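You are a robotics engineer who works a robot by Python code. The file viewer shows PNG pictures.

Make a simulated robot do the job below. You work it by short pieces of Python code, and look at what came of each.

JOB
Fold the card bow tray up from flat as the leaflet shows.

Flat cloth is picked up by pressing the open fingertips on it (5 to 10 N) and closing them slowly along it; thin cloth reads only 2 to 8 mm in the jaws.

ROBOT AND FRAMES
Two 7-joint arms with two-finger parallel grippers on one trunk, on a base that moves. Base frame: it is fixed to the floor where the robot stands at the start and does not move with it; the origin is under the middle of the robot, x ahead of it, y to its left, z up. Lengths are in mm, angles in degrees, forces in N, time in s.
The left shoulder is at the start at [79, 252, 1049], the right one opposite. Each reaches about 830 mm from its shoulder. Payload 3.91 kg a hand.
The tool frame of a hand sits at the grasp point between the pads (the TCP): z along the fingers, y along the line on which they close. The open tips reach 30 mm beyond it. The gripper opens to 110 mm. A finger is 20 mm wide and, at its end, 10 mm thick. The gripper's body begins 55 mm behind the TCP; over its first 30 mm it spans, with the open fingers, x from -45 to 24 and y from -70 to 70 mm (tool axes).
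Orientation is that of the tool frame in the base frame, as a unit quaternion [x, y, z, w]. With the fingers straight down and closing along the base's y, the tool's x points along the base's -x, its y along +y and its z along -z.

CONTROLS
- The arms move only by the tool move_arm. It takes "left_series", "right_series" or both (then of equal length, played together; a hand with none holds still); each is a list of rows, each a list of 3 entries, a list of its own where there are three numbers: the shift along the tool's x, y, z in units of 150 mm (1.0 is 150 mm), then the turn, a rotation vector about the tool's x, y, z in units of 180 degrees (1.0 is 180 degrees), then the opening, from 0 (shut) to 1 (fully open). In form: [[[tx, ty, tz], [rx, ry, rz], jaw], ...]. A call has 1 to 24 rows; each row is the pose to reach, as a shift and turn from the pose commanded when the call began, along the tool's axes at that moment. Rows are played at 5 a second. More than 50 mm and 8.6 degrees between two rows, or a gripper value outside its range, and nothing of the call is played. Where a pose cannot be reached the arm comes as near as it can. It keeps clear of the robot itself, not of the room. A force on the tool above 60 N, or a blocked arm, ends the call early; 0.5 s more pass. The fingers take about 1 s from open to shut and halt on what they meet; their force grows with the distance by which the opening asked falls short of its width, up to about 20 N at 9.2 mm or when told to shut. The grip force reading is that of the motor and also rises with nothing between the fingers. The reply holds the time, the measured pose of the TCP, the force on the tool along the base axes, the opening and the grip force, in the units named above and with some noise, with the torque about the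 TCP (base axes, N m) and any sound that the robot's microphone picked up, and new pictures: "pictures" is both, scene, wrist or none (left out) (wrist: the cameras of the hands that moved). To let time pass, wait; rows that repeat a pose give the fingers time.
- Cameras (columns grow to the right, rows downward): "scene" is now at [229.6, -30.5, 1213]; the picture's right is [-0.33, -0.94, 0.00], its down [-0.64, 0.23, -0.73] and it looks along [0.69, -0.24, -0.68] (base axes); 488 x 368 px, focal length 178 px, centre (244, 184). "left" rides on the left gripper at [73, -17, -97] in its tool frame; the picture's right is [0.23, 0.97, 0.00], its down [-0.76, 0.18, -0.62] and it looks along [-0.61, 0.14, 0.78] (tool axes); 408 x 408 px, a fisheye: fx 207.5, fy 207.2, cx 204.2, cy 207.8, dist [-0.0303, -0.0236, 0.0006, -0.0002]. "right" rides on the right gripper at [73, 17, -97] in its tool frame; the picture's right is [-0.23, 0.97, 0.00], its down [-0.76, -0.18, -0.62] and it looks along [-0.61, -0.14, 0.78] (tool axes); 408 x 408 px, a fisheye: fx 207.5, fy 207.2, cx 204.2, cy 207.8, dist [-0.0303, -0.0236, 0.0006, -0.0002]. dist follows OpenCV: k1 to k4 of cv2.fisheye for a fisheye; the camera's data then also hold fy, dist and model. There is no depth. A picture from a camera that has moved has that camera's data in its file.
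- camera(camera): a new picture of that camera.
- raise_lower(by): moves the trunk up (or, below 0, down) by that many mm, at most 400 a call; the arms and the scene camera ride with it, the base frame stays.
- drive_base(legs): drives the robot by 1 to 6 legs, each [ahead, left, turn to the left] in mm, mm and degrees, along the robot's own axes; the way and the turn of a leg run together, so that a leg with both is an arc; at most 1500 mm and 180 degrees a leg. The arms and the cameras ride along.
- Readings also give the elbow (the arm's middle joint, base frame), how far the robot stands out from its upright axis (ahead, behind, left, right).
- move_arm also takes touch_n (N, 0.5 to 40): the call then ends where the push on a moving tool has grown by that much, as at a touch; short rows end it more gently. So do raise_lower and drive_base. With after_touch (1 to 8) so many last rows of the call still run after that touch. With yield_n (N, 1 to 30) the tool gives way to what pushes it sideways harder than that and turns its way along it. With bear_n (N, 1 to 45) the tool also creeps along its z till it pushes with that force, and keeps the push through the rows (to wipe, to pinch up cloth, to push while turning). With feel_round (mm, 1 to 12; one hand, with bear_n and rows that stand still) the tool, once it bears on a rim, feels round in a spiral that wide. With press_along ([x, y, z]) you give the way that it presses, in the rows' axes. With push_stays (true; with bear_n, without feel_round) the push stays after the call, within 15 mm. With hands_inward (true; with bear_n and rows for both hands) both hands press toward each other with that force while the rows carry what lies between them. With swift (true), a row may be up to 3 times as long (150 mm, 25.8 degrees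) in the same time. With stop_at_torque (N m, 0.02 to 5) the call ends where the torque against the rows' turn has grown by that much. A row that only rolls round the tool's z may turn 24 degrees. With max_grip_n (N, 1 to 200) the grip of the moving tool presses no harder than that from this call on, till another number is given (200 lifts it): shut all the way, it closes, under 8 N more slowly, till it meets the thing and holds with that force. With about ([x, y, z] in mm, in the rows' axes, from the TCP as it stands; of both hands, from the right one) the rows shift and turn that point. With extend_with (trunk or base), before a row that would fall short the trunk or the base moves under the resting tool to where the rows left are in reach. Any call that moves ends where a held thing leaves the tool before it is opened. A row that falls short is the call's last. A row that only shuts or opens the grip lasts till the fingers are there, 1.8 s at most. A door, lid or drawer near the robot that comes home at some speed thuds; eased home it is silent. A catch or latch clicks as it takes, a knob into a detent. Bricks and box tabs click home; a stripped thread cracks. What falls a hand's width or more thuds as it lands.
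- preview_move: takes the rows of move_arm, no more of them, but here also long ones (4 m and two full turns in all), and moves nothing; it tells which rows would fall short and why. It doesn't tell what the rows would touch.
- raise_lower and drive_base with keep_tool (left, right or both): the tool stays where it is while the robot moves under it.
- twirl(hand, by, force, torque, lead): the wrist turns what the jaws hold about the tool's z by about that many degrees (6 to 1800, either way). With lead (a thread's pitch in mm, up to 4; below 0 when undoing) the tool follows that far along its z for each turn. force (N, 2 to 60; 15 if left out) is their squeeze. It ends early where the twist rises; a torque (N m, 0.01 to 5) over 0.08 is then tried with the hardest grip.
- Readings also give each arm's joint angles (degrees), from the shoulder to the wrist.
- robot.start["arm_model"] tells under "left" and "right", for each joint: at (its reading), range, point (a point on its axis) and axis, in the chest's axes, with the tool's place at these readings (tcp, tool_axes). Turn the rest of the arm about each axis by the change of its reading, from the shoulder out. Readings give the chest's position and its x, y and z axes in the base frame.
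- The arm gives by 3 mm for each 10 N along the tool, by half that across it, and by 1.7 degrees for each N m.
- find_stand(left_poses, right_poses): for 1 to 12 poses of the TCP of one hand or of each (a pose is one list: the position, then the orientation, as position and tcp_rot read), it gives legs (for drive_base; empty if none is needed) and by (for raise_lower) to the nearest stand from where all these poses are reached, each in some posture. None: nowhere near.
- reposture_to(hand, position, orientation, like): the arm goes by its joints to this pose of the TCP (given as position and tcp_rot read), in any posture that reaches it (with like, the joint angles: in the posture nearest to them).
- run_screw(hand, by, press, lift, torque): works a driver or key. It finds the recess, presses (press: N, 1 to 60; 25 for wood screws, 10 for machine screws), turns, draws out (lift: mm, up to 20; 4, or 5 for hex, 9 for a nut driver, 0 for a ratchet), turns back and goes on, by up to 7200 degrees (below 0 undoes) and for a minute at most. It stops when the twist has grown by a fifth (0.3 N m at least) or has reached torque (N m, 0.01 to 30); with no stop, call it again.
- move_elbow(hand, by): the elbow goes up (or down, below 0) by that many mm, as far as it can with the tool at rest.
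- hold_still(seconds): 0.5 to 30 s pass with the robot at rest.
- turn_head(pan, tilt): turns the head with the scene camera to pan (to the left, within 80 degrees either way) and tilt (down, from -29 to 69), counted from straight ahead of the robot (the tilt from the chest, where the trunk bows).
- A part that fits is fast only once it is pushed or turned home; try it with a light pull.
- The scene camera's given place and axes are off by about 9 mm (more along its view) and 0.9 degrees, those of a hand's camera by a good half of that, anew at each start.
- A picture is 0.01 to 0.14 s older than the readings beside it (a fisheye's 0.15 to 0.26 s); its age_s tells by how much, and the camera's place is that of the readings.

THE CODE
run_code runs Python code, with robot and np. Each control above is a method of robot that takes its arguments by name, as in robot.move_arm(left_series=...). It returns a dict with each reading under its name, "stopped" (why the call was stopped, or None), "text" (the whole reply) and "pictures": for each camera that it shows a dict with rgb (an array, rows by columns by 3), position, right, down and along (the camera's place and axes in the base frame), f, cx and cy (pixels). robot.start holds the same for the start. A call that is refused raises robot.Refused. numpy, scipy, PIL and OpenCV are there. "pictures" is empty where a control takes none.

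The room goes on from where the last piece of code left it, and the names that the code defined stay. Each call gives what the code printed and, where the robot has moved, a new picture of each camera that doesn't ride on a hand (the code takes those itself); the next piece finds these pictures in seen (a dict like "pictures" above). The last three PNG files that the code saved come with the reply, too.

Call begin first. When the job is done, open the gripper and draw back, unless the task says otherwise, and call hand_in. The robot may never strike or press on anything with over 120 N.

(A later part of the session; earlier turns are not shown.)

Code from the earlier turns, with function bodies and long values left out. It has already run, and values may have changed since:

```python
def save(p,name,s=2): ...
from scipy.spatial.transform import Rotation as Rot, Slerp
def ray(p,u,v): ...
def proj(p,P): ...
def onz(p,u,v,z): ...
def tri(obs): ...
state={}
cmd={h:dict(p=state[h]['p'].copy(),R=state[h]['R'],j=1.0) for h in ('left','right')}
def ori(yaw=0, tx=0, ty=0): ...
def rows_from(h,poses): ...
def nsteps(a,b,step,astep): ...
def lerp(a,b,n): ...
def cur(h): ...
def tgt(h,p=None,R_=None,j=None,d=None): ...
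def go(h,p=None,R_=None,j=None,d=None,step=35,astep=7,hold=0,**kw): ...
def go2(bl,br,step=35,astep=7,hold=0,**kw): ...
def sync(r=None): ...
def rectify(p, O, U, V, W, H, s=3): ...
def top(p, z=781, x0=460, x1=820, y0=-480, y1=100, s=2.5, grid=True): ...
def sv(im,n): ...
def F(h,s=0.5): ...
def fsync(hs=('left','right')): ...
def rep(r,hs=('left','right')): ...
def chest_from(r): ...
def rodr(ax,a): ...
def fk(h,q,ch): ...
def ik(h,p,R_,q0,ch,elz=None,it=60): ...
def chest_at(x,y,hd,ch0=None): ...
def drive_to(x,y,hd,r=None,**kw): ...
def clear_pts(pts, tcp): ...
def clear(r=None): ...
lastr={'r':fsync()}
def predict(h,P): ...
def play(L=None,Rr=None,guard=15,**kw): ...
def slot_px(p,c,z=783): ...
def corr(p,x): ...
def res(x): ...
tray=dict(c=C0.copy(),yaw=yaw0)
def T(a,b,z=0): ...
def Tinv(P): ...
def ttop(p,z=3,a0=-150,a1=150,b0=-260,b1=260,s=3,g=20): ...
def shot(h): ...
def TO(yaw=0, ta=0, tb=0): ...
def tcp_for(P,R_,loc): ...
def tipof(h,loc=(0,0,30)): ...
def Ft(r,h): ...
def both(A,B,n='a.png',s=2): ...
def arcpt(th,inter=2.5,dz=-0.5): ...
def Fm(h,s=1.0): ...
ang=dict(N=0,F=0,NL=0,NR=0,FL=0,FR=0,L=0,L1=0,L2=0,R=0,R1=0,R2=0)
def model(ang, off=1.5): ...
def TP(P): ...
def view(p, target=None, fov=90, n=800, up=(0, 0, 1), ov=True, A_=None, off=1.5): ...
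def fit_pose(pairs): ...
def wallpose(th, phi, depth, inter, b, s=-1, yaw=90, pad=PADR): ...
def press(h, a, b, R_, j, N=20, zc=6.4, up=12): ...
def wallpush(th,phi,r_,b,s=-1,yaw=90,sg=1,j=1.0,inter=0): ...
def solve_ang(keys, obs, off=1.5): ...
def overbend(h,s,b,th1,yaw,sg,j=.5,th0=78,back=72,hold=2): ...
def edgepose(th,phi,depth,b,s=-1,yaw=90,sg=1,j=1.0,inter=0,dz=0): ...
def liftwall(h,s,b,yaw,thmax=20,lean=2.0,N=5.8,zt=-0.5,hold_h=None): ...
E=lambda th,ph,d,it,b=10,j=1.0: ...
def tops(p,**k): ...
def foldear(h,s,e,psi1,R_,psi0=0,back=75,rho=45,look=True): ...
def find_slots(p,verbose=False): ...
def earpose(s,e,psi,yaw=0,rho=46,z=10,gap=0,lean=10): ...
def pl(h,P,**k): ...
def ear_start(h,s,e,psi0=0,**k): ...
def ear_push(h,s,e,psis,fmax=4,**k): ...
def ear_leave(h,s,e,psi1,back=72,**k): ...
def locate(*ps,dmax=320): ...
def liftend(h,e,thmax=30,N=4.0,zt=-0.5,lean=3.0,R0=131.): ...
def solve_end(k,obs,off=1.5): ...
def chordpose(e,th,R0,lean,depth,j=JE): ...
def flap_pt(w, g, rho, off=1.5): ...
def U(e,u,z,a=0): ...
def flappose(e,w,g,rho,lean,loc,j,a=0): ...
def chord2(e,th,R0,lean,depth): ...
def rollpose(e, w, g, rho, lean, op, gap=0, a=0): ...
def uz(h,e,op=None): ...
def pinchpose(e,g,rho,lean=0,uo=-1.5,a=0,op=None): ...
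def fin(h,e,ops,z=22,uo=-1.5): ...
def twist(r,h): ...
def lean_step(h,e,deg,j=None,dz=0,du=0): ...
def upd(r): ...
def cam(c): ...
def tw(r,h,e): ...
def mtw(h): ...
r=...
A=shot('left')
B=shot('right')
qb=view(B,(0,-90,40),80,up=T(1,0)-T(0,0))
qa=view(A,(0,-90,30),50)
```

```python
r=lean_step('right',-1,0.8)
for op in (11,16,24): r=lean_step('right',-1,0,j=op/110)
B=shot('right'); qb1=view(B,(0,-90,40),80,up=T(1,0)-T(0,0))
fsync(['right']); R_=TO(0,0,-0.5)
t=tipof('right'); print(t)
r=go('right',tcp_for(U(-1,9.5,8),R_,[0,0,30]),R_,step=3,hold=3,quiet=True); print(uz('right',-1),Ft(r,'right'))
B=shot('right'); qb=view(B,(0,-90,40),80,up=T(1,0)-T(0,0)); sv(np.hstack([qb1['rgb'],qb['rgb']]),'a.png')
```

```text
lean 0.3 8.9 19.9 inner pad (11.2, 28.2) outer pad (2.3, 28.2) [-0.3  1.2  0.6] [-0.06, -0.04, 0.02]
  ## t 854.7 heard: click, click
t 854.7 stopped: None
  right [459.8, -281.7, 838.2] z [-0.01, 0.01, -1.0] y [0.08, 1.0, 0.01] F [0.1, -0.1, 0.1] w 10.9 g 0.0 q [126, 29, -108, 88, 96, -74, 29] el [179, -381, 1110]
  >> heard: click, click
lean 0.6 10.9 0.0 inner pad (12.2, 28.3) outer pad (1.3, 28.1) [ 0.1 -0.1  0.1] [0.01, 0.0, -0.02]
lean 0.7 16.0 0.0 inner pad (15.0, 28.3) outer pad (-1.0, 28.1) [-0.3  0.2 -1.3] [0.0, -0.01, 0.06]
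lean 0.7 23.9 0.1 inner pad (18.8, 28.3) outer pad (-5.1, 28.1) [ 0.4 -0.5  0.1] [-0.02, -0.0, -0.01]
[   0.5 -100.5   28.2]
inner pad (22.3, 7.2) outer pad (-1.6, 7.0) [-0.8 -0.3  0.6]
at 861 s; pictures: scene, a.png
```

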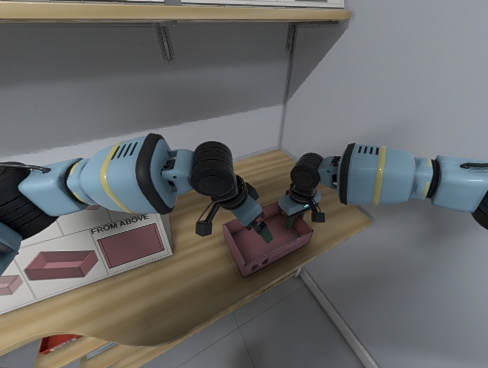

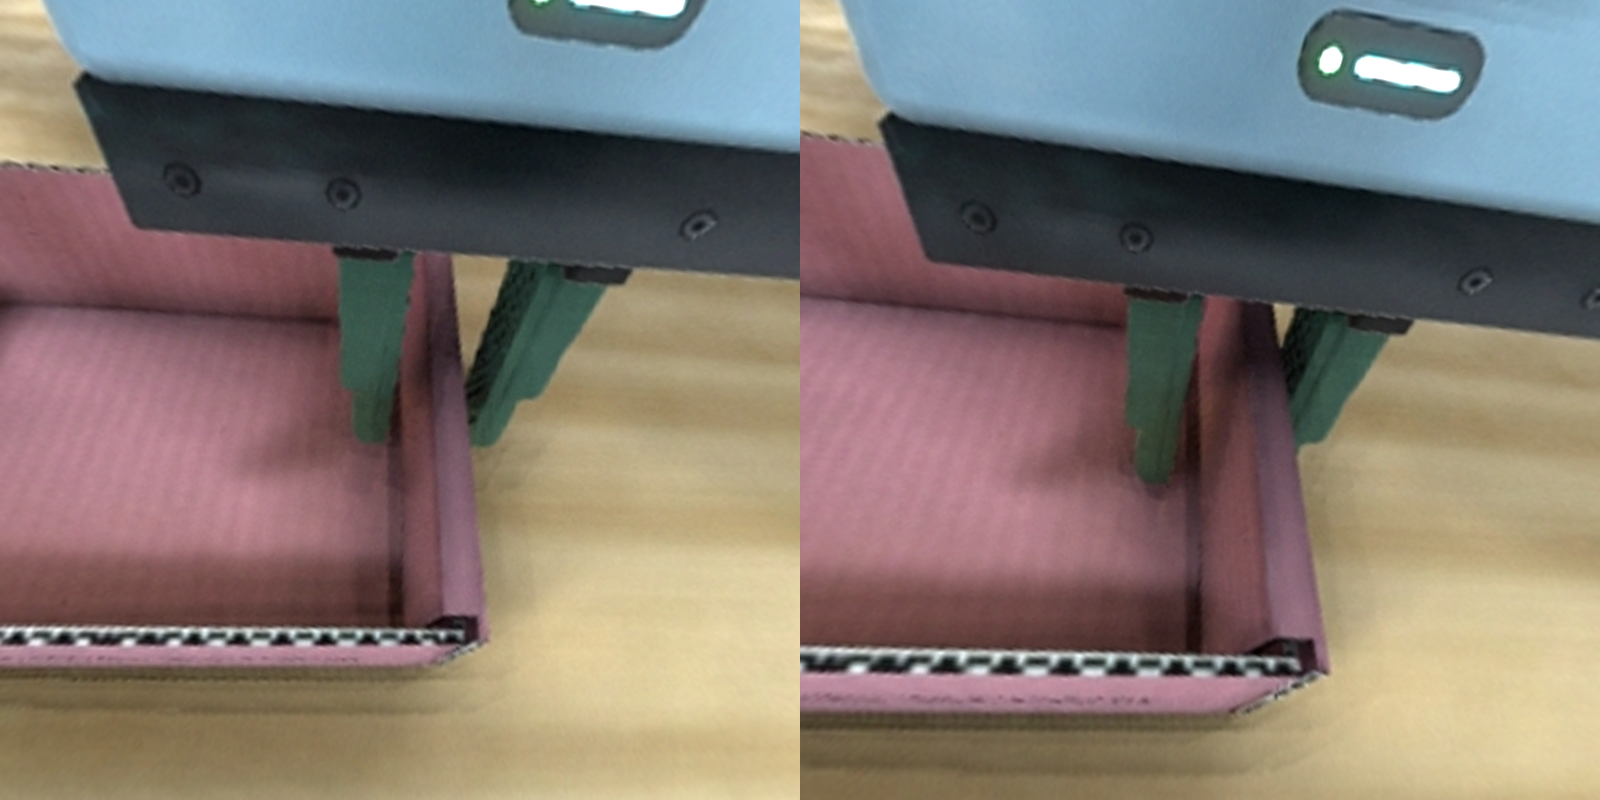

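```python
r=go('right',tcp_for(U(-1,6,8),R_,[0,0,30]),R_,j=14/110,hold=3,quiet=True)
r=go('right',j=5/110,hold=4,quiet=True); print(r['right_width'],r['right_gripper_force'],uz('right',-1),Ft(r,'right'))
r=go('right',j=30/110,hold=3,quiet=True)
go('right',d=[0,0,85],step=12,quiet=True)
go('left',tcp_for(T(0,170,130),TO(-50,0,5),[0,0,30]),TO(-50,0,5),j=1,step=25,quiet=True)
go('right',tcp_for(T(70,-15,100),TO(0),[0,0,30]),TO(0),j=1,step=25,hold=2,quiet=True)
B=shot('right'); print(Tinv(B['position']))
sv(ttop(B,z=64,a0=-90,a1=90,b0=-140,b1=140,s=5,g=10),'a.png')
```

```text
9.4 10.7 inner pad (12.2, 8.0) outer pad (2.8, 8.0) [-0.7  0.8  0.2]
[-13.5   7.4 232.4]
at 870 s; pictures: scene, a.png
```

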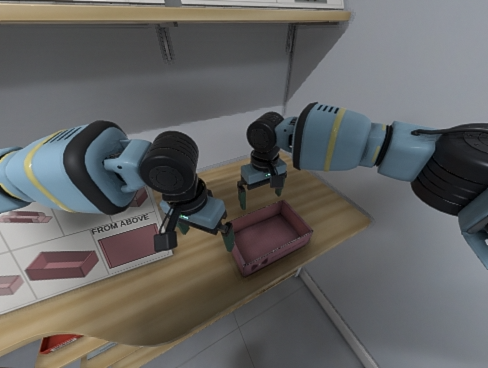

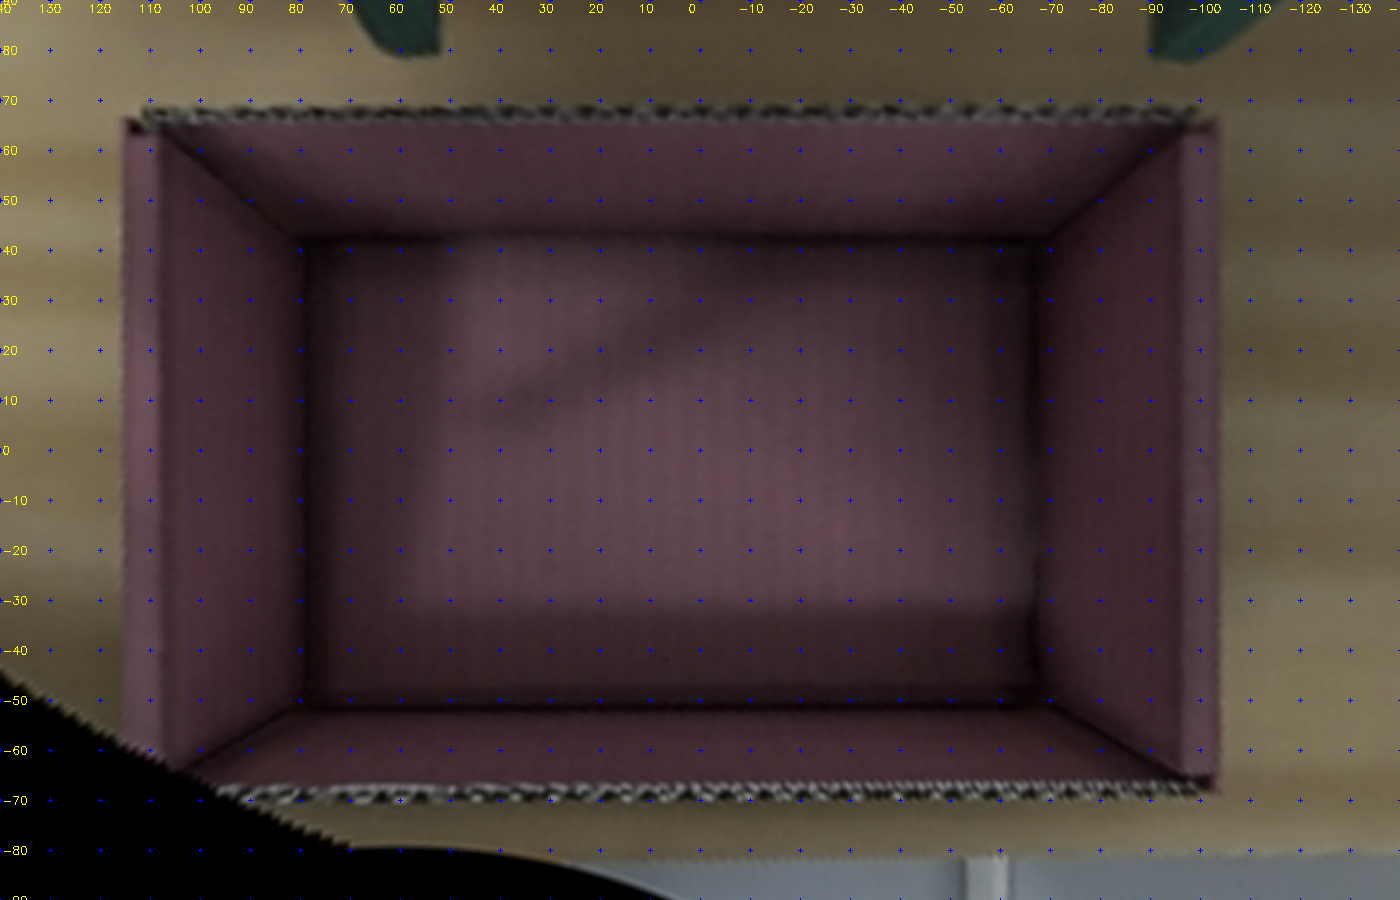

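```python
tray['c']=T(-0.7,5.7)[:2]
go('right',[470,-370,960],ori(yaw=30),step=25,quiet=True); clear(lastr['r'])
R_=TO(0,0,0)
go('left',tcp_for(U(1,3,90),R_,[0,0,30]),R_,j=35/110,step=20,hold=3,quiet=True); fsync(['left'])
go('left',tcp_for(U(1,3,28),R_,[0,0,30]),step=10,hold=2,quiet=True); print(uz('left',1),Ft(lastr['r'],'left'))
go('left',j=14/110,hold=3,quiet=True); r=go('left',j=5/110,hold=4)
old=dict(tray); loc=Tinv(cmd['left']['p']); Rloc=Rot.from_euler('z',-tray['yaw'],degrees=True)*cmd['left']['R']
P=[]
for k in np.linspace(0,1,31)[1:]:
    tray.update(c=old['c']+k*(np.array([655,-204])-old['c']),yaw=old['yaw']+k*(-6-old['yaw']))
    P.append((T(*loc)+[0,0,0.5],Rot.from_euler('z',tray['yaw'],degrees=True)*Rloc,5/110))
print(predict('left',P)); print(robot.preview_move(left_series=rows_from('left',P[2::3]))['text'])
```

```text
clear left {'wall': 486, 'leaf': 124, 'shelf': 119, 'table': 172}
  clear right {'wall': 70, 'leaf': 422, 'shelf': 168, 'table': 196}
inner pad (20.2, 28.9) outer pad (-14.8, 28.9) [-0.8 -0.3  0.1]
  ## t 879.0 heard: click, click
t 879.0 stopped: None
  left [476.9, -70.9, 838.9] z [-0.0, 0.0, -1.0] y [0.08, 1.0, -0.0] F [0.4, 0.5, -0.3] w 9.2 g 13.1 q [116, 18, -96, 101, 85, -83, 110] el [578, 217, 1062]
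  >> heard: click, click
({'wall': 389, 'leaf': 41, 'shelf': 160, 'table': 74}, 31, np.float64(0.1), array([116.5,  13.5, -94.2,  58.4,  89.5, -83.6,  71.1]), array([ 568.7,  190.7, 1063.4]))
every row is in reach
at 879 s; pictures: scene
```

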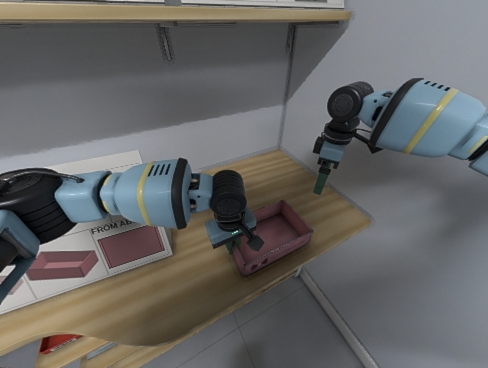

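```python
tray.update(old)
A0=shot('left')
go('left',j=20/110,hold=4,quiet=True)
upd(robot.hold_still(seconds=10))
A1=shot('left')
for op in (12,8.5,5):
    r=go('left',j=op/110,hold=4,quiet=True); print(op,r['left_width'],r['left_gripper_force'],uz('left',1),Ft(r,'left'))
go('left',j=20/110,hold=4,quiet=True)
sv(np.hstack([view(p,(-40,100,30),45,up=T(1,0)-T(0,0))['rgb'] for p in (A0,A1)]),'a.png')
```

```text
12 12.0 0.1 inner pad (8.7, 29.0) outer pad (-3.3, 29.0) [-0.6  0.   0.3]
8.5 9.8 2.7 inner pad (7.6, 28.9) outer pad (-2.2, 28.9) [ 0.8  0.3 -0.3]
5 9.3 9.5 inner pad (7.4, 28.9) outer pad (-1.9, 28.9) [0.2 0.3 0.3]
at 897 s; pictures: scene, a.png
```

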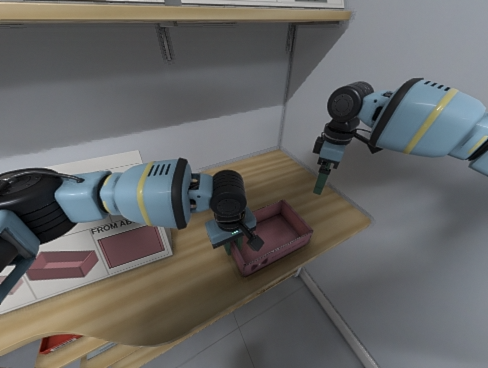

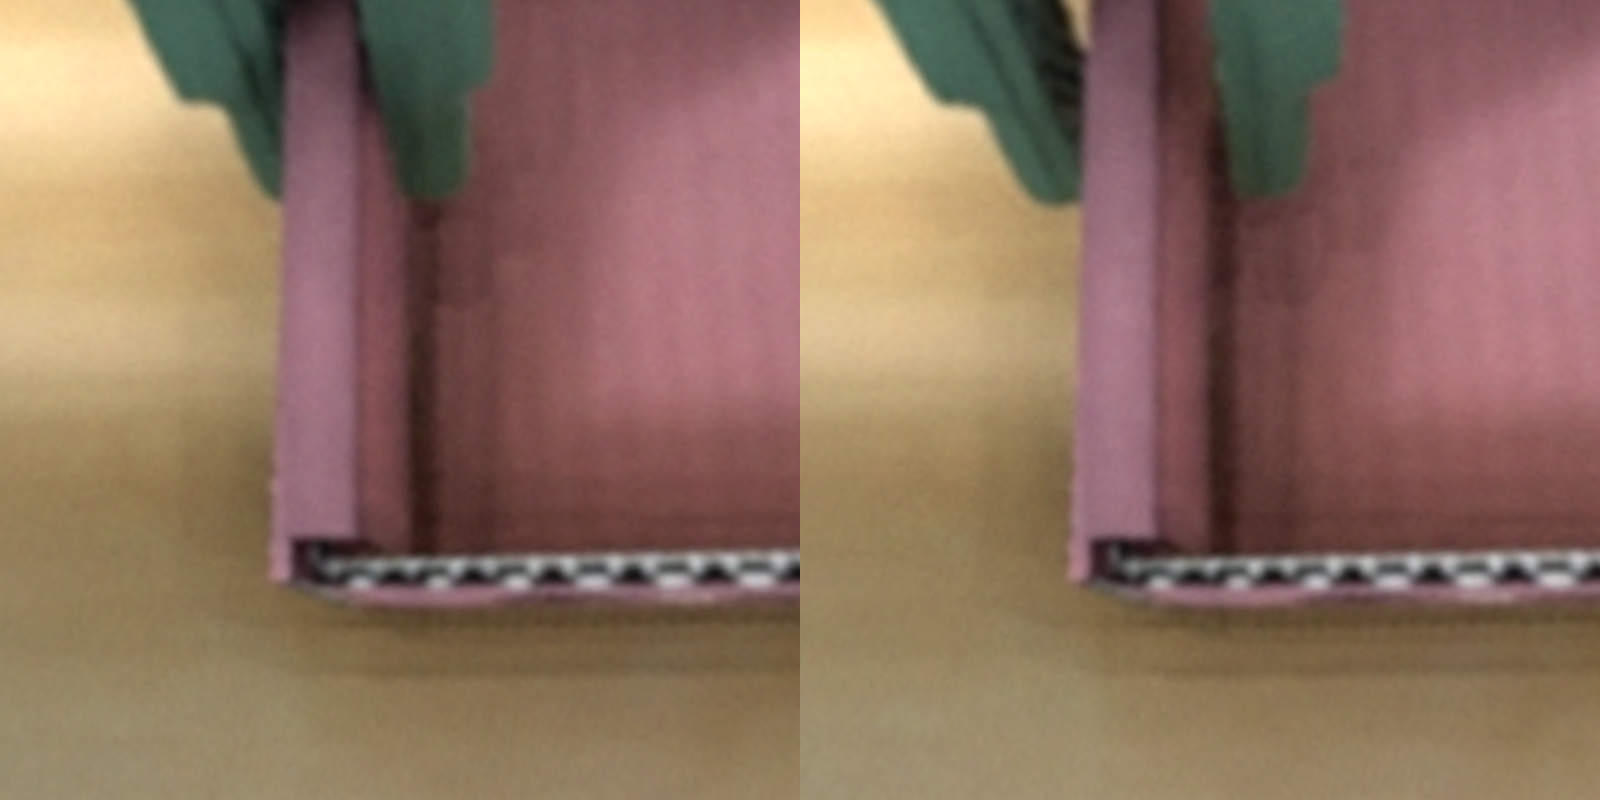

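```python
def press_top(h,e,u=12,Fmax=9):
    R_=TO(0,0,0)
    go(h,tcp_for(U(e,u,82),R_,[0,0,30]),R_,j=0,step=20,hold=4,quiet=True); fsync([h])
    for z in (72,70,69,68,67,66,65,64,63,62,61):
        r=go(h,tcp_for(U(e,u,z),R_,[0,0,30]),step=4,hold=2,quiet=True); f=Ft(r,h); print(z,tipof(h),f)
        if f[2]>Fmax: break
    upd(robot.hold_still(seconds=3)); print(tipof(h),Ft(lastr['r'],h))
    go(h,tcp_for(U(e,u,90),R_,[0,0,30]),step=5,quiet=True)
go('left',d=[0,0,58],step=10,quiet=True)
press_top('left',1)
go('left',tcp_for(T(0,170,120),TO(-20),[0,0,30]),TO(-20),step=25,quiet=True)
press_top('right',-1)
```

```text
72 [ 1.3 95.7 72.3] [ 0.5 -0.3  0.7]
70 [ 0.4 96.4 69.7] [ 0.6  0.4 -0.4]
69 [ 1.3 95.8 69.6] [ 0.3  0.7 -0.5]
68 [ 0.5 95.8 68.5] [-0.1 -0.4  0.1]
67 [-0.6 95.1 66.9] [0.1 0.  0.7]
66 [-0.6 95.  66.5] [1.2 0.1 1.6]
65 [ 0.3 94.3 66.2] [ 1.  -1.1  3.2]
64 [ 0.3 94.3 65.7] [-0.1 -0.2  4.9]
63 [ 0.3 95.5 65.9] [ 0.  -0.5  4.8]
62 [ 0.4 95.3 65.6] [ 0.4 -0.1  9.1]
[ 0.4 95.2 65.6] [1.  0.1 8.9]
72 [  0.1 -93.8  73.5] [-0.3 -0.5  0.2]
70 [ -0.5 -93.9  71.7] [ 0.5 -0.7  0.2]
69 [ -0.7 -92.9  70.7] [-0.7 -1.2 -0.9]
68 [ -1.1 -93.4  69. ] [ 0.5 -0.9 -0.1]
67 [ -0.6 -92.8  67.6] [-0.5 -0.  -0.8]
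66 [  0.3 -93.7  67.3] [-0.1  0.5 -0.4]
65 [ -0.9 -93.4  64.9] [ 0.1  1.  -0.9]
64 [ -0.4 -95.9  66. ] [0.6 0.1 1.2]
63 [ -0.4 -95.9  65.8] [-0.5 -0.6  1.8]
62 [ -0.4 -93.   64.3] [-0.   0.1  4. ]
61 [ -0.3 -92.9  64.2] [-0.7  0.3  6.4]
[ -0.3 -92.8  64.3] [-1.3  0.3  6.5]
at 929 s; pictures: scene
```

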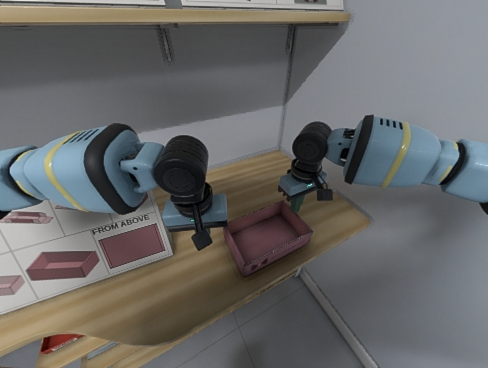

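```python
go('right',tcp_for(T(0,-170,120),TO(20),[0,0,30]),TO(20),step=25,quiet=True)
for k in range(3): upd(robot.hold_still(seconds=30))
def test_pinch(h,e,z=12):
    R_=TO(0,0,0)
    go(h,tcp_for(U(e,3,90),R_,[0,0,30]),R_,j=30/110,step=20,hold=3,quiet=True); fsync([h])
    go(h,tcp_for(U(e,3,z),R_,[0,0,30]),step=10,hold=2,quiet=True)
    for op in (13,8.5,5,1.5,14,30):
        r=go(h,j=op/110,hold=4,quiet=True); print(h,op,r[h+'_width'],r[h+'_gripper_force'],uz(h,e),Ft(r,h))
    go(h,d=[0,0,85],step=12,quiet=True)
    go(h,tcp_for(T(0,e*170,120),TO(-e*20),[0,0,30]),TO(-e*20),step=25,quiet=True)
test_pinch('left',1); test_pinch('right',-1)
```

```text
left 13 13.4 0.0 inner pad (11.6, 12.7) outer pad (-1.8, 12.7) [-0.3  0.3  0.3]
left 8.5 9.7 2.7 inner pad (9.9, 12.8) outer pad (0.2, 12.8) [-0.2  0.3 -0.1]
left 5 9.2 13.0 inner pad (9.6, 12.8) outer pad (0.4, 12.8) [0.1 0.  0. ]
left 1.5 9.1 19.9 inner pad (9.6, 12.8) outer pad (0.5, 12.8) [-0.1  1.7  0.2]
left 14 14.0 0.1 inner pad (12.0, 12.8) outer pad (-2.0, 12.8) [ 0.8 -0.5  0.1]
left 30 29.8 0.0 inner pad (19.9, 12.8) outer pad (-9.9, 12.8) [-0.8 -0.7  0.7]
right 13 13.2 0.2 inner pad (9.4, 11.7) outer pad (-3.8, 11.7) [-0.3 -1.1  0.3]
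right 8.5 9.7 3.6 inner pad (7.7, 11.7) outer pad (-2.0, 11.7) [-0.   0.1  0.2]
right 5 9.5 12.3 inner pad (7.5, 11.7) outer pad (-2.0, 11.7) [-0.9  0.2 -0.2]
right 1.5 9.1 20.0 inner pad (7.3, 11.7) outer pad (-1.8, 11.7) [-0.5 -0.1 -0.1]
right 14 13.8 0.0 inner pad (9.7, 11.7) outer pad (-4.1, 11.7) [0.2 0.5 1.8]
right 30 30.1 0.0 inner pad (17.8, 11.7) outer pad (-12.3, 11.7) [-0.9  0.2  0. ]
at 1051 s; pictures: scene
```

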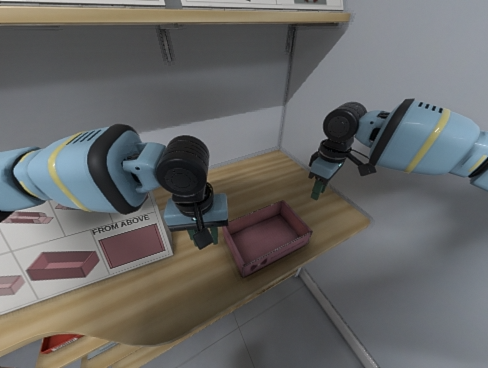

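```python
def lean_test(h,e):
    R_=TO(0,0,0)
    go(h,tcp_for(U(e,3.5,90),R_,[0,0,30]),R_,j=30/110,step=20,hold=3,quiet=True); fsync([h])
    go(h,tcp_for(U(e,3.5,8),R_,[0,0,30]),step=10,hold=2,quiet=True)
    for op in (13,0): r=lean_step(h,e,0,j=op/110)
    for k in range(4):
        r=lean_step(h,e,-0.6,dz=-0.3)
        if e*twist(r,h)[0]<-0.38: break
    go(h,j=14/110,hold=4,quiet=True); go(h,j=30/110,hold=3,quiet=True)
    go(h,d=[0,0,85],step=12,quiet=True)
for h,e in (('left',1),('right',-1)):
    print('==',h); press_top(h,e,u=11,Fmax=8); lean_test(h,e)
    go(h,tcp_for(T(0,e*170,120),TO(-e*20),[0,0,30]),TO(-e*20),step=25,quiet=True)
```

```text
== left
72 [ 0.5 96.3 72.8] [-0.1 -0.2  0.6]
70 [ 1.6 96.7 70.5] [ 0.6  0.4 -0.1]
69 [-1.3 96.8 68.6] [-0.8  0.7  0. ]
68 [-1.3 96.7 68.7] [0.6 0.3 0.5]
67 [-0.8 96.5 67.7] [-0.5 -0.3 -0.4]
66 [ 0.8 97.  68.2] [0.8 0.4 0.8]
65 [ 0.8 97.  67.8] [ 0.4 -0.3  1.8]
64 [-0.1 96.5 66.3] [-0.8 -0.2  4.2]
63 [ 0.7 96.  65.4] [2.  0.2 6.8]
62 [ 0.8 95.9 65.4] [ 1.  -0.1  6.7]
61 [ 0.8 95.8 65.1] [ 2.3 -0.7  8.1]
[ 0.7 95.9 65.2] [2.1 0.5 8.5]
lean 0.1 13.0 0.0 inner pad (9.9, 7.8) outer pad (-3.1, 7.8) [ 0.9  1.6 -0.1] [-0.01, 0.01, 0.0]
lean 0.1 8.9 20.0 inner pad (7.9, 7.8) outer pad (-1.0, 7.8) [1.4 0.4 0.8] [-0.0, 0.03, 0.05]
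lean -0.2 8.9 19.9 inner pad (8.0, 8.0) outer pad (-0.9, 8.0) [ 0.   0.6 -0.4] [-0.05, 0.03, 0.04]
lean -0.7 8.9 19.5 inner pad (9.1, 8.4) outer pad (0.2, 8.6) [-0.8 -0.5  1.8] [-0.13, -0.04, 0.0]
lean -0.9 8.9 19.3 inner pad (8.9, 8.4) outer pad (-0.0, 8.6) [-1.3 -0.4  2.8] [-0.45, 0.01, 0.0]
== right
72 [  0.3 -99.2  69.4] [ 0.5  0.2 -0.2]
70 [  1.5 -99.   67.3] [-0.1 -0.4  0.1]
69 [ -0.7 -98.1  66.7] [-0.3 -0.1 -0.3]
68 [ -0.7 -98.1  66.4] [-0.3 -0.8  1.1]
67 [ -0.7 -98.1  66.2] [ 0.1 -0.8  2. ]
66 [  0.7 -98.2  66.8] [ 0.1 -0.8  4.5]
65 [  0.7 -98.1  66.4] [0.1 0.2 6.3]
64 [  0.2 -98.1  64.8] [-0.6 -0.8  6.8]
63 [  0.2 -98.1  64.5] [-1.8  0.   8.4]
[  0.3 -98.1  64.5] [-2.   0.3  8.6]
lean 0.4 13.0 0.4 inner pad (11.3, 6.3) outer pad (-1.7, 6.3) [ 0.2 -0.8  0.1] [0.03, 0.03, -0.01]
lean 0.4 9.2 20.2 inner pad (9.4, 6.3) outer pad (0.2, 6.3) [0.3 0.1 0.7] [-0.06, -0.03, 0.07]
lean -0.1 9.2 20.2 inner pad (9.5, 6.4) outer pad (0.3, 6.4) [-0.4 -0.1 -0.4] [0.03, -0.06, -0.03]
lean -0.7 9.2 20.1 inner pad (8.1, 7.3) outer pad (-1.1, 7.5) [ 0.2  0.3 -0.8] [0.19, -0.08, 0.0]
lean -0.9 9.2 20.0 inner pad (8.2, 7.6) outer pad (-1.0, 7.8) [-0.3 -1.4  0.4] [0.26, 0.1, -0.06]
lean -1.1 9.3 20.5 inner pad (10.1, 6.5) outer pad (0.8, 6.7) [-0.5 -0.6  1.8] [0.48, 0.04, -0.08]
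at 1110 s; pictures: scene
```

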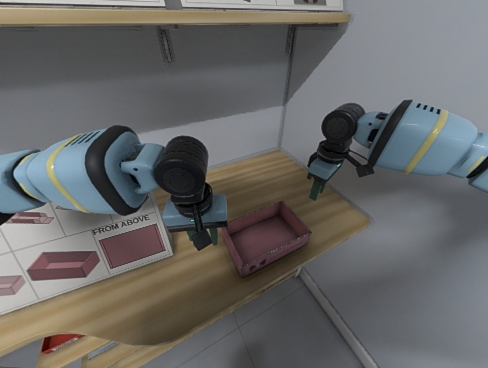

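```python
print(tray)
for h in ('left','right'):
    print(h, cmd[h]['p'], cmd[h]['j'], tipof(h), Tinv(tipof(h)))
pL=shot('left'); pR=shot('right')
from PIL import Image
Image.fromarray(np.hstack([pL['rgb'],pR['rgb']])).resize((1632,816)).save('w.png')
ps=cam('scene')
Image.fromarray(ps['rgb']).resize((976,736)).save('s.png')
```

```text
{'c': array([ 467.4, -175.3]), 'yaw': -4.880489394430002}
left [481.9  -5.9 930. ] 0.2727272727272727 [ -0.5 170.9 121.3] [-495.7  305.1 -658.7]
right [ 453.  -344.7  930. ] 0.2727272727272727 [   2.2 -168.7  120.1] [-464.2  -33.  -659.9]
at 1111 s; pictures: scene, w.png, s.png
```

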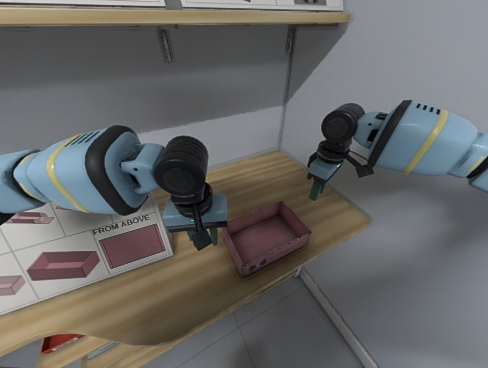

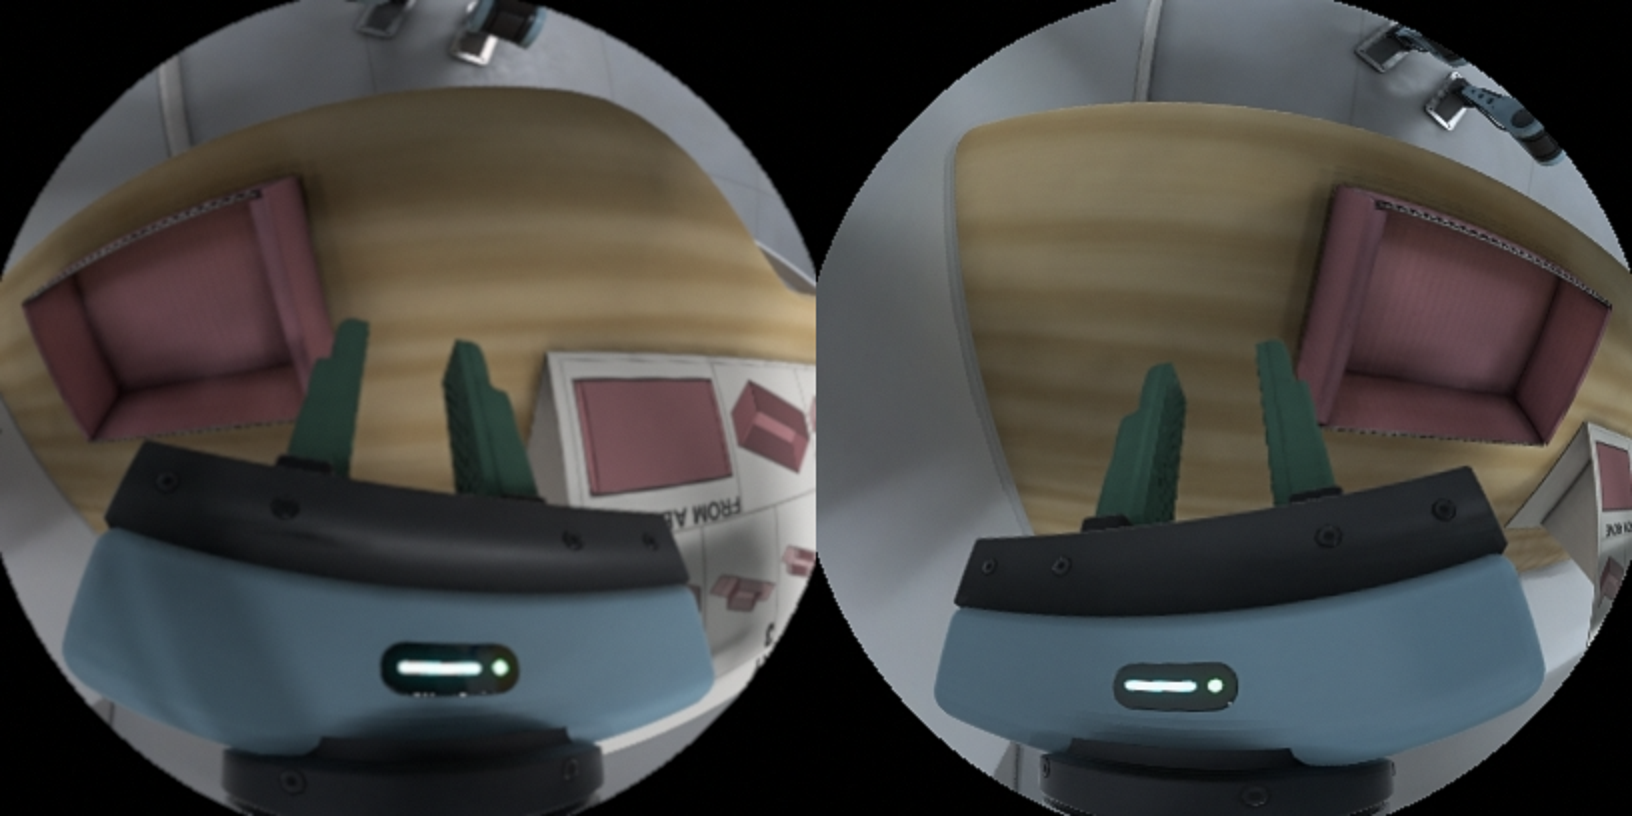

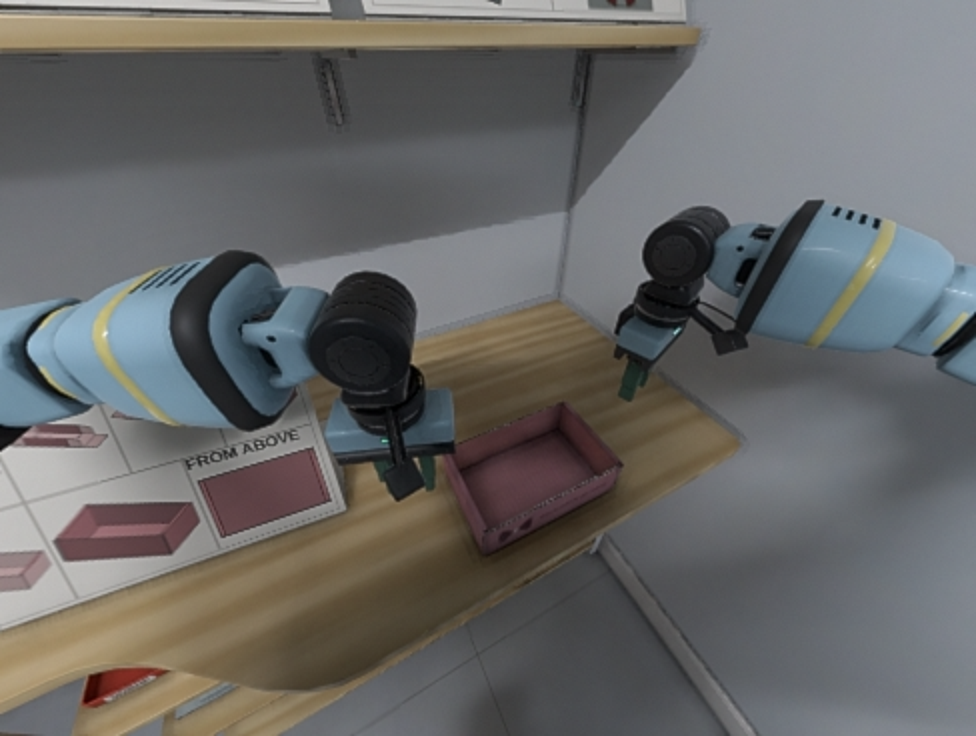

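```python
R_=TO(-90)
p=tcp_for(T(-67,0,130),R_,[0,0,30])
a=cur('left'); b=(p,R_,0.3)
print(predict('left',lerp(a,b,nsteps(a,b,35,7))))
r=go('left',p,R_,j=0.3,hold=2)
pL=shot('left')
sv(ttop(pL,z=64,a0=-120,a1=120,b0=-160,b1=160,s=4,g=20),'t.png')
sv(np.array(Image.fromarray(pL['rgb']).resize((816,816))),'w.png')
clear()
```

```text
({'wall': 311, 'leaf': 122, 'shelf': 120, 'table': 167}, 21, np.float64(0.0), array([123.2,  -2.4, -87.1,  84.3,  92.7, -93.1,  24. ]), array([ 522.4,  113.5, 1112.2]))
t 1113.5 stopped: None
  left [400.7, -169.7, 940.0] z [-0.0, -0.0, -1.0] y [1.0, -0.08, -0.0] F [-0.2, 0.0, 0.5] w 32.7 g 0.0 q [122, -2, -86, 84, 91, -93, 24] el [519, 113, 1110]
  clear left {'wall': 312, 'leaf': 160, 'shelf': 163, 'table': 175}
  clear right {'wall': 63, 'leaf': 399, 'shelf': 199, 'table': 164}
at 1114 s; pictures: scene, t.png, w.png
```

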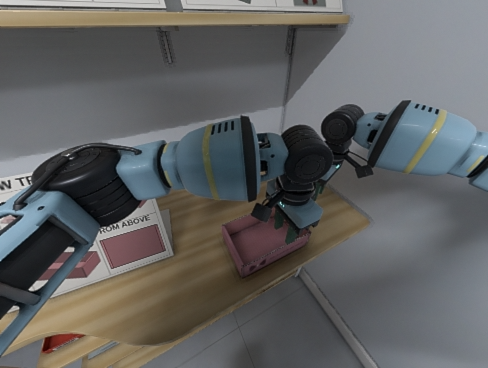

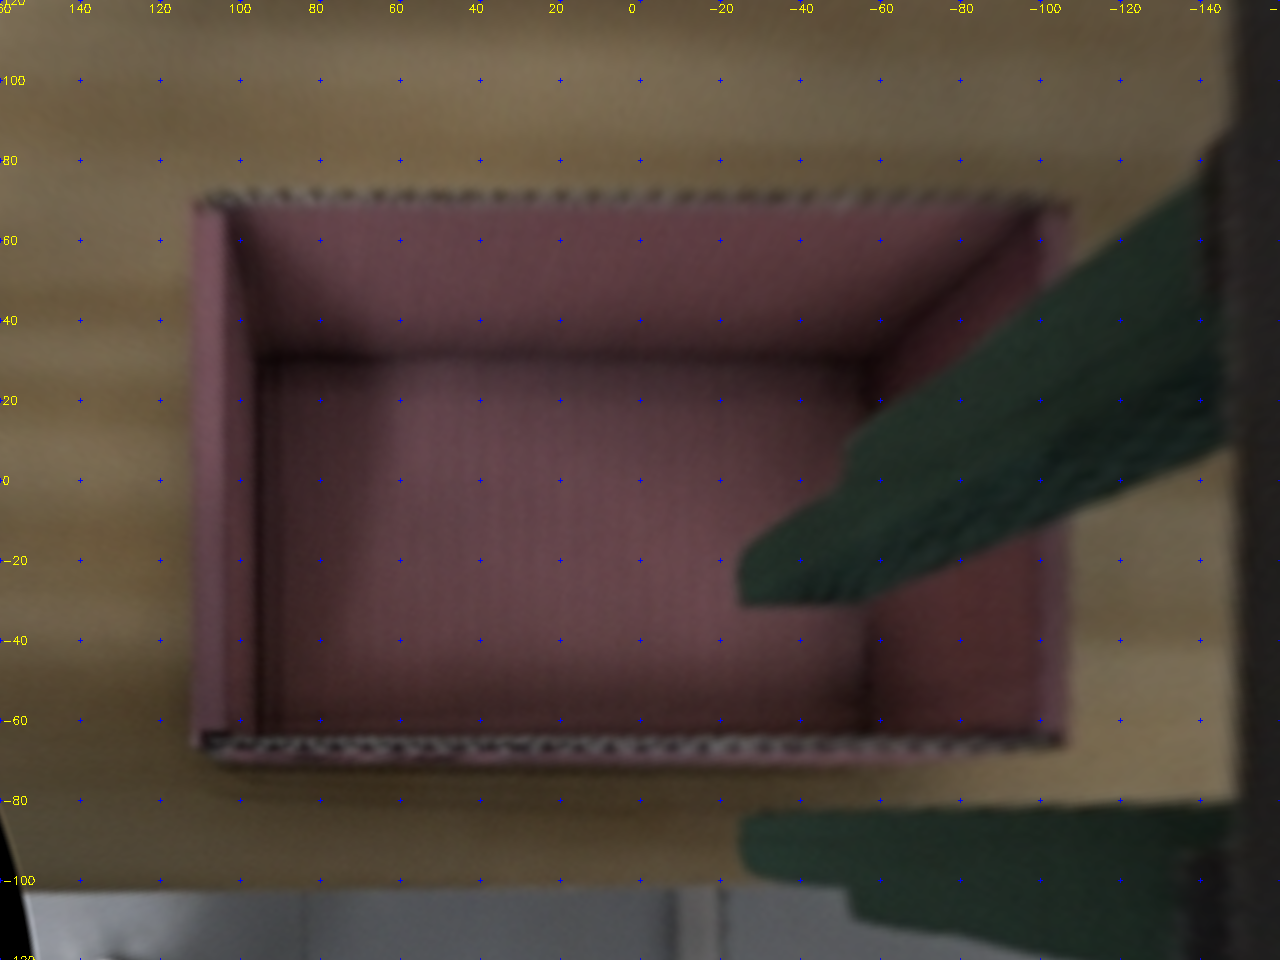

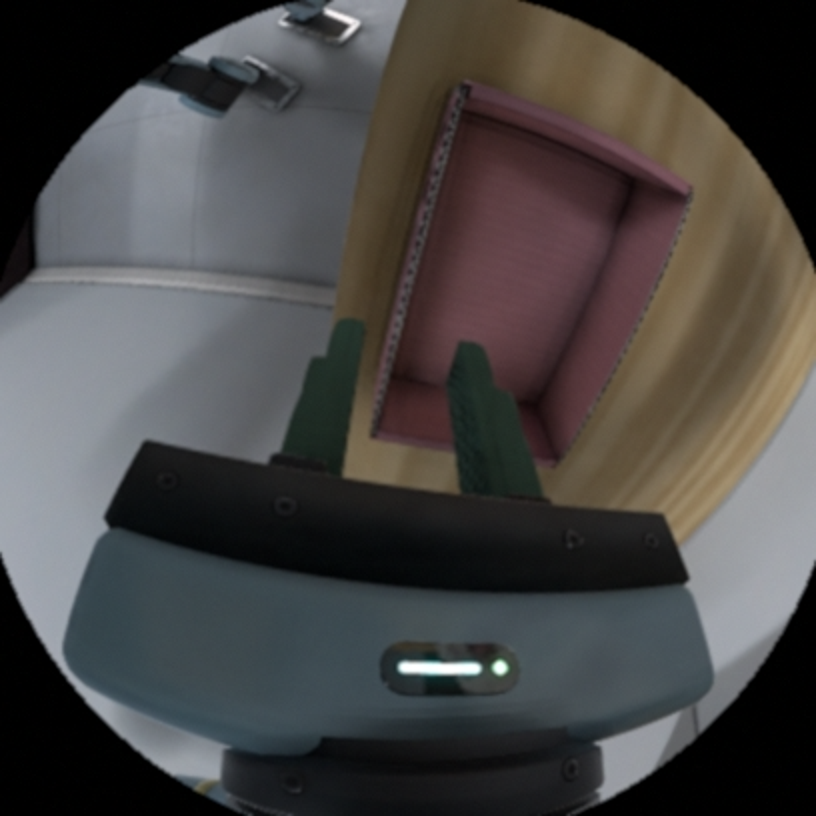

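```python
R_=TO(-90)
r=go('left',tcp_for(T(-66,2,75),R_,[0,0,30]),R_,j=0.27,hold=0,quiet=True)
r=go('left',tcp_for(T(-66,2,32),R_,[0,0,30]),R_,j=0.27,step=12,hold=1,touch_n=4)
assert not r['stopped']
a=cur('left')
P=[(a[0],a[1],jj) for jj in (0.18,0.1,0.05,0.0,0.0,0.0)]
r=pl('left',P,max_grip_n=8)
pL=shot('left'); sv(np.array(Image.fromarray(pL['rgb']).resize((816,816))),'w.png')
loc=Tinv(cmd['left']['p']); Rloc=Rot.from_euler('z',-tray['yaw'],degrees=True)*cmd['left']['R']
c0=tray['c'].copy(); y0=tray['yaw']; c1=np.array([645.,-202.]); y1=-6.
def slideposes(n=22):
    P=[]
    for k in range(1,n+1):
        s=k/n; s=s*s*(3-2*s)
        tray['c']=c0+(c1-c0)*s; tray['yaw']=y0+(y1-y0)*s
        P.append((T(*loc),Rot.from_euler('z',tray['yaw'],degrees=True)*Rloc,0.0))
    tray['c']=c0.copy(); tray['yaw']=y0
    return P
PS=slideposes()
print(predict('left',PS))
```

```text
t 1117.6 stopped: None
  left [399.2, -168.4, 842.9] z [-0.01, -0.0, -1.0] y [1.0, -0.08, -0.01] F [-0.2, 1.0, -0.4] w 30.1 g 0.0 q [113, -2, -93, 83, 83, -85, 23] el [520, 117, 1057]
t 1120.0 stopped: None
  left [399.0, -168.5, 842.9] z [-0.0, -0.0, -1.0] y [1.0, -0.08, 0.0] F [0.0, 0.0, 0.1] w 2.8 g 7.8 q [113, -2, -93, 83, 83, -85, 23] el [520, 117, 1057]
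({'wall': 293, 'leaf': 118, 'shelf': 190, 'table': 78}, 19, np.float64(0.1), array([113.9,  -4.1, -91.9,  46.8,  86.6, -84.8, -12.9]), array([ 513.1,  106.9, 1061.8]))
at 1121 s; pictures: scene, w.png
```

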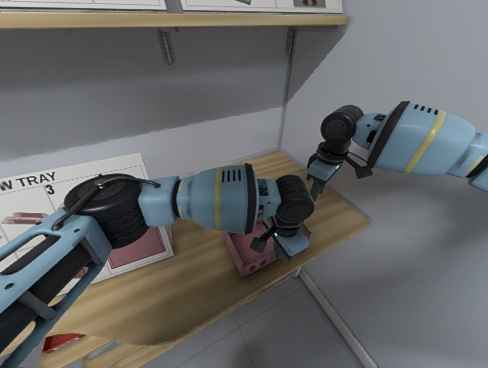

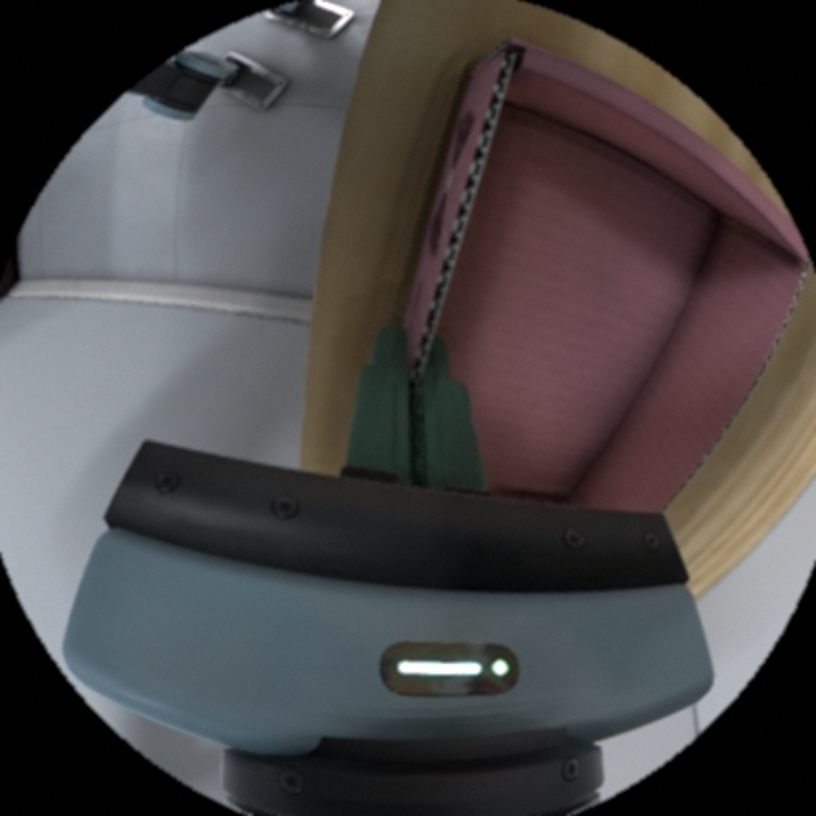

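```python
PS2=[(p+np.array([0,0,0.7]),R_,j) for p,R_,j in PS]
r=pl('left',PS2+[PS2[-1]],touch_n=5)
print(r['stopped'])
pL=shot('left'); sv(np.array(Image.fromarray(pL['rgb']).resize((816,816))),'w.png')
```

```text
## t 1126.9 stopped in row 16 (left hand): the force on the tool changed by as much as was asked; the commanded pose now lies on the row's line, as far along as the tool got
t 1126.9 stopped: stopped in row 16 (left hand): the force on the tool changed by as much as was asked; the commanded pose now lies on the row's line, as far along as the tool got
  left [531.3, -187.2, 841.9] z [-0.0, -0.0, -1.0] y [1.0, -0.1, 0.0] F [0.4, -0.8, 1.3] w 2.8 g 7.8 q [113, 0, -91, 61, 85, -85, -1] el [524, 120, 1054]
stopped in row 16 (left hand): the force on the tool changed by as much as was asked; the commanded pose now lies on the row's line, as far along as the tool got
at 1127 s; pictures: scene, w.png
```

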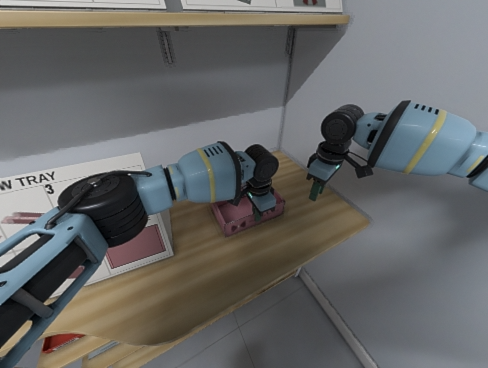

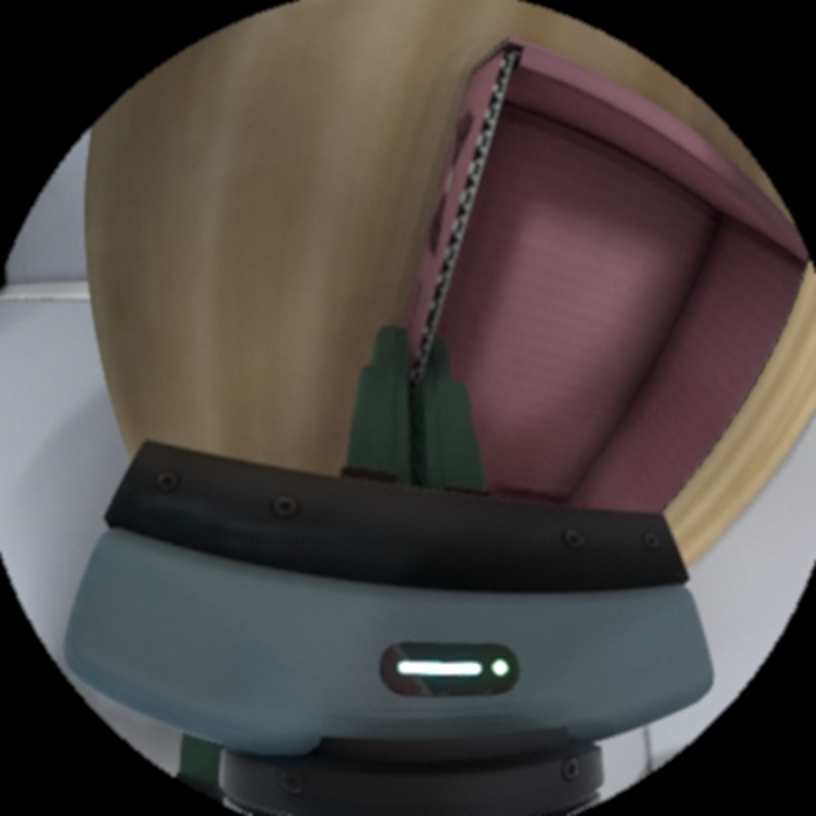

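```python
print(cmd['left']['p'], state['left']['p'])
a=cur('left')
up=np.array([0,0,2.0])
r=go('left',np.array([a[0][0],a[0][1],845.0]),a[1],j=0.0,hold=1)
end=(np.array([PS[-1][0][0],PS[-1][0][1],845.0]),PS[-1][1],0.0)
r=go('left',end[0],end[1],j=0.0,step=6,hold=1,touch_n=5)
pL=shot('left'); sv(np.array(Image.fromarray(pL['rgb']).resize((816,816))),'w.png')
```

```text
[ 531.3 -187.2  841.9] [ 531.3 -187.2  841.9]
t 1128.4 stopped: None
  left [530.1, -186.3, 845.6] z [-0.0, -0.0, -1.0] y [1.0, -0.1, -0.0] F [0.5, -0.1, 0.2] w 2.9 g 8.4 q [113, 0, -91, 61, 85, -85, -1] el [524, 121, 1061]
t 1130.8 stopped: None
  left [578.7, -192.0, 845.2] z [-0.0, -0.0, -1.0] y [0.99, -0.11, -0.0] F [-0.6, -0.1, 0.1] w 2.8 g 7.4 q [113, -3, -90, 48, 85, -85, -12] el [512, 113, 1057]
at 1131 s; pictures: scene, w.png
```

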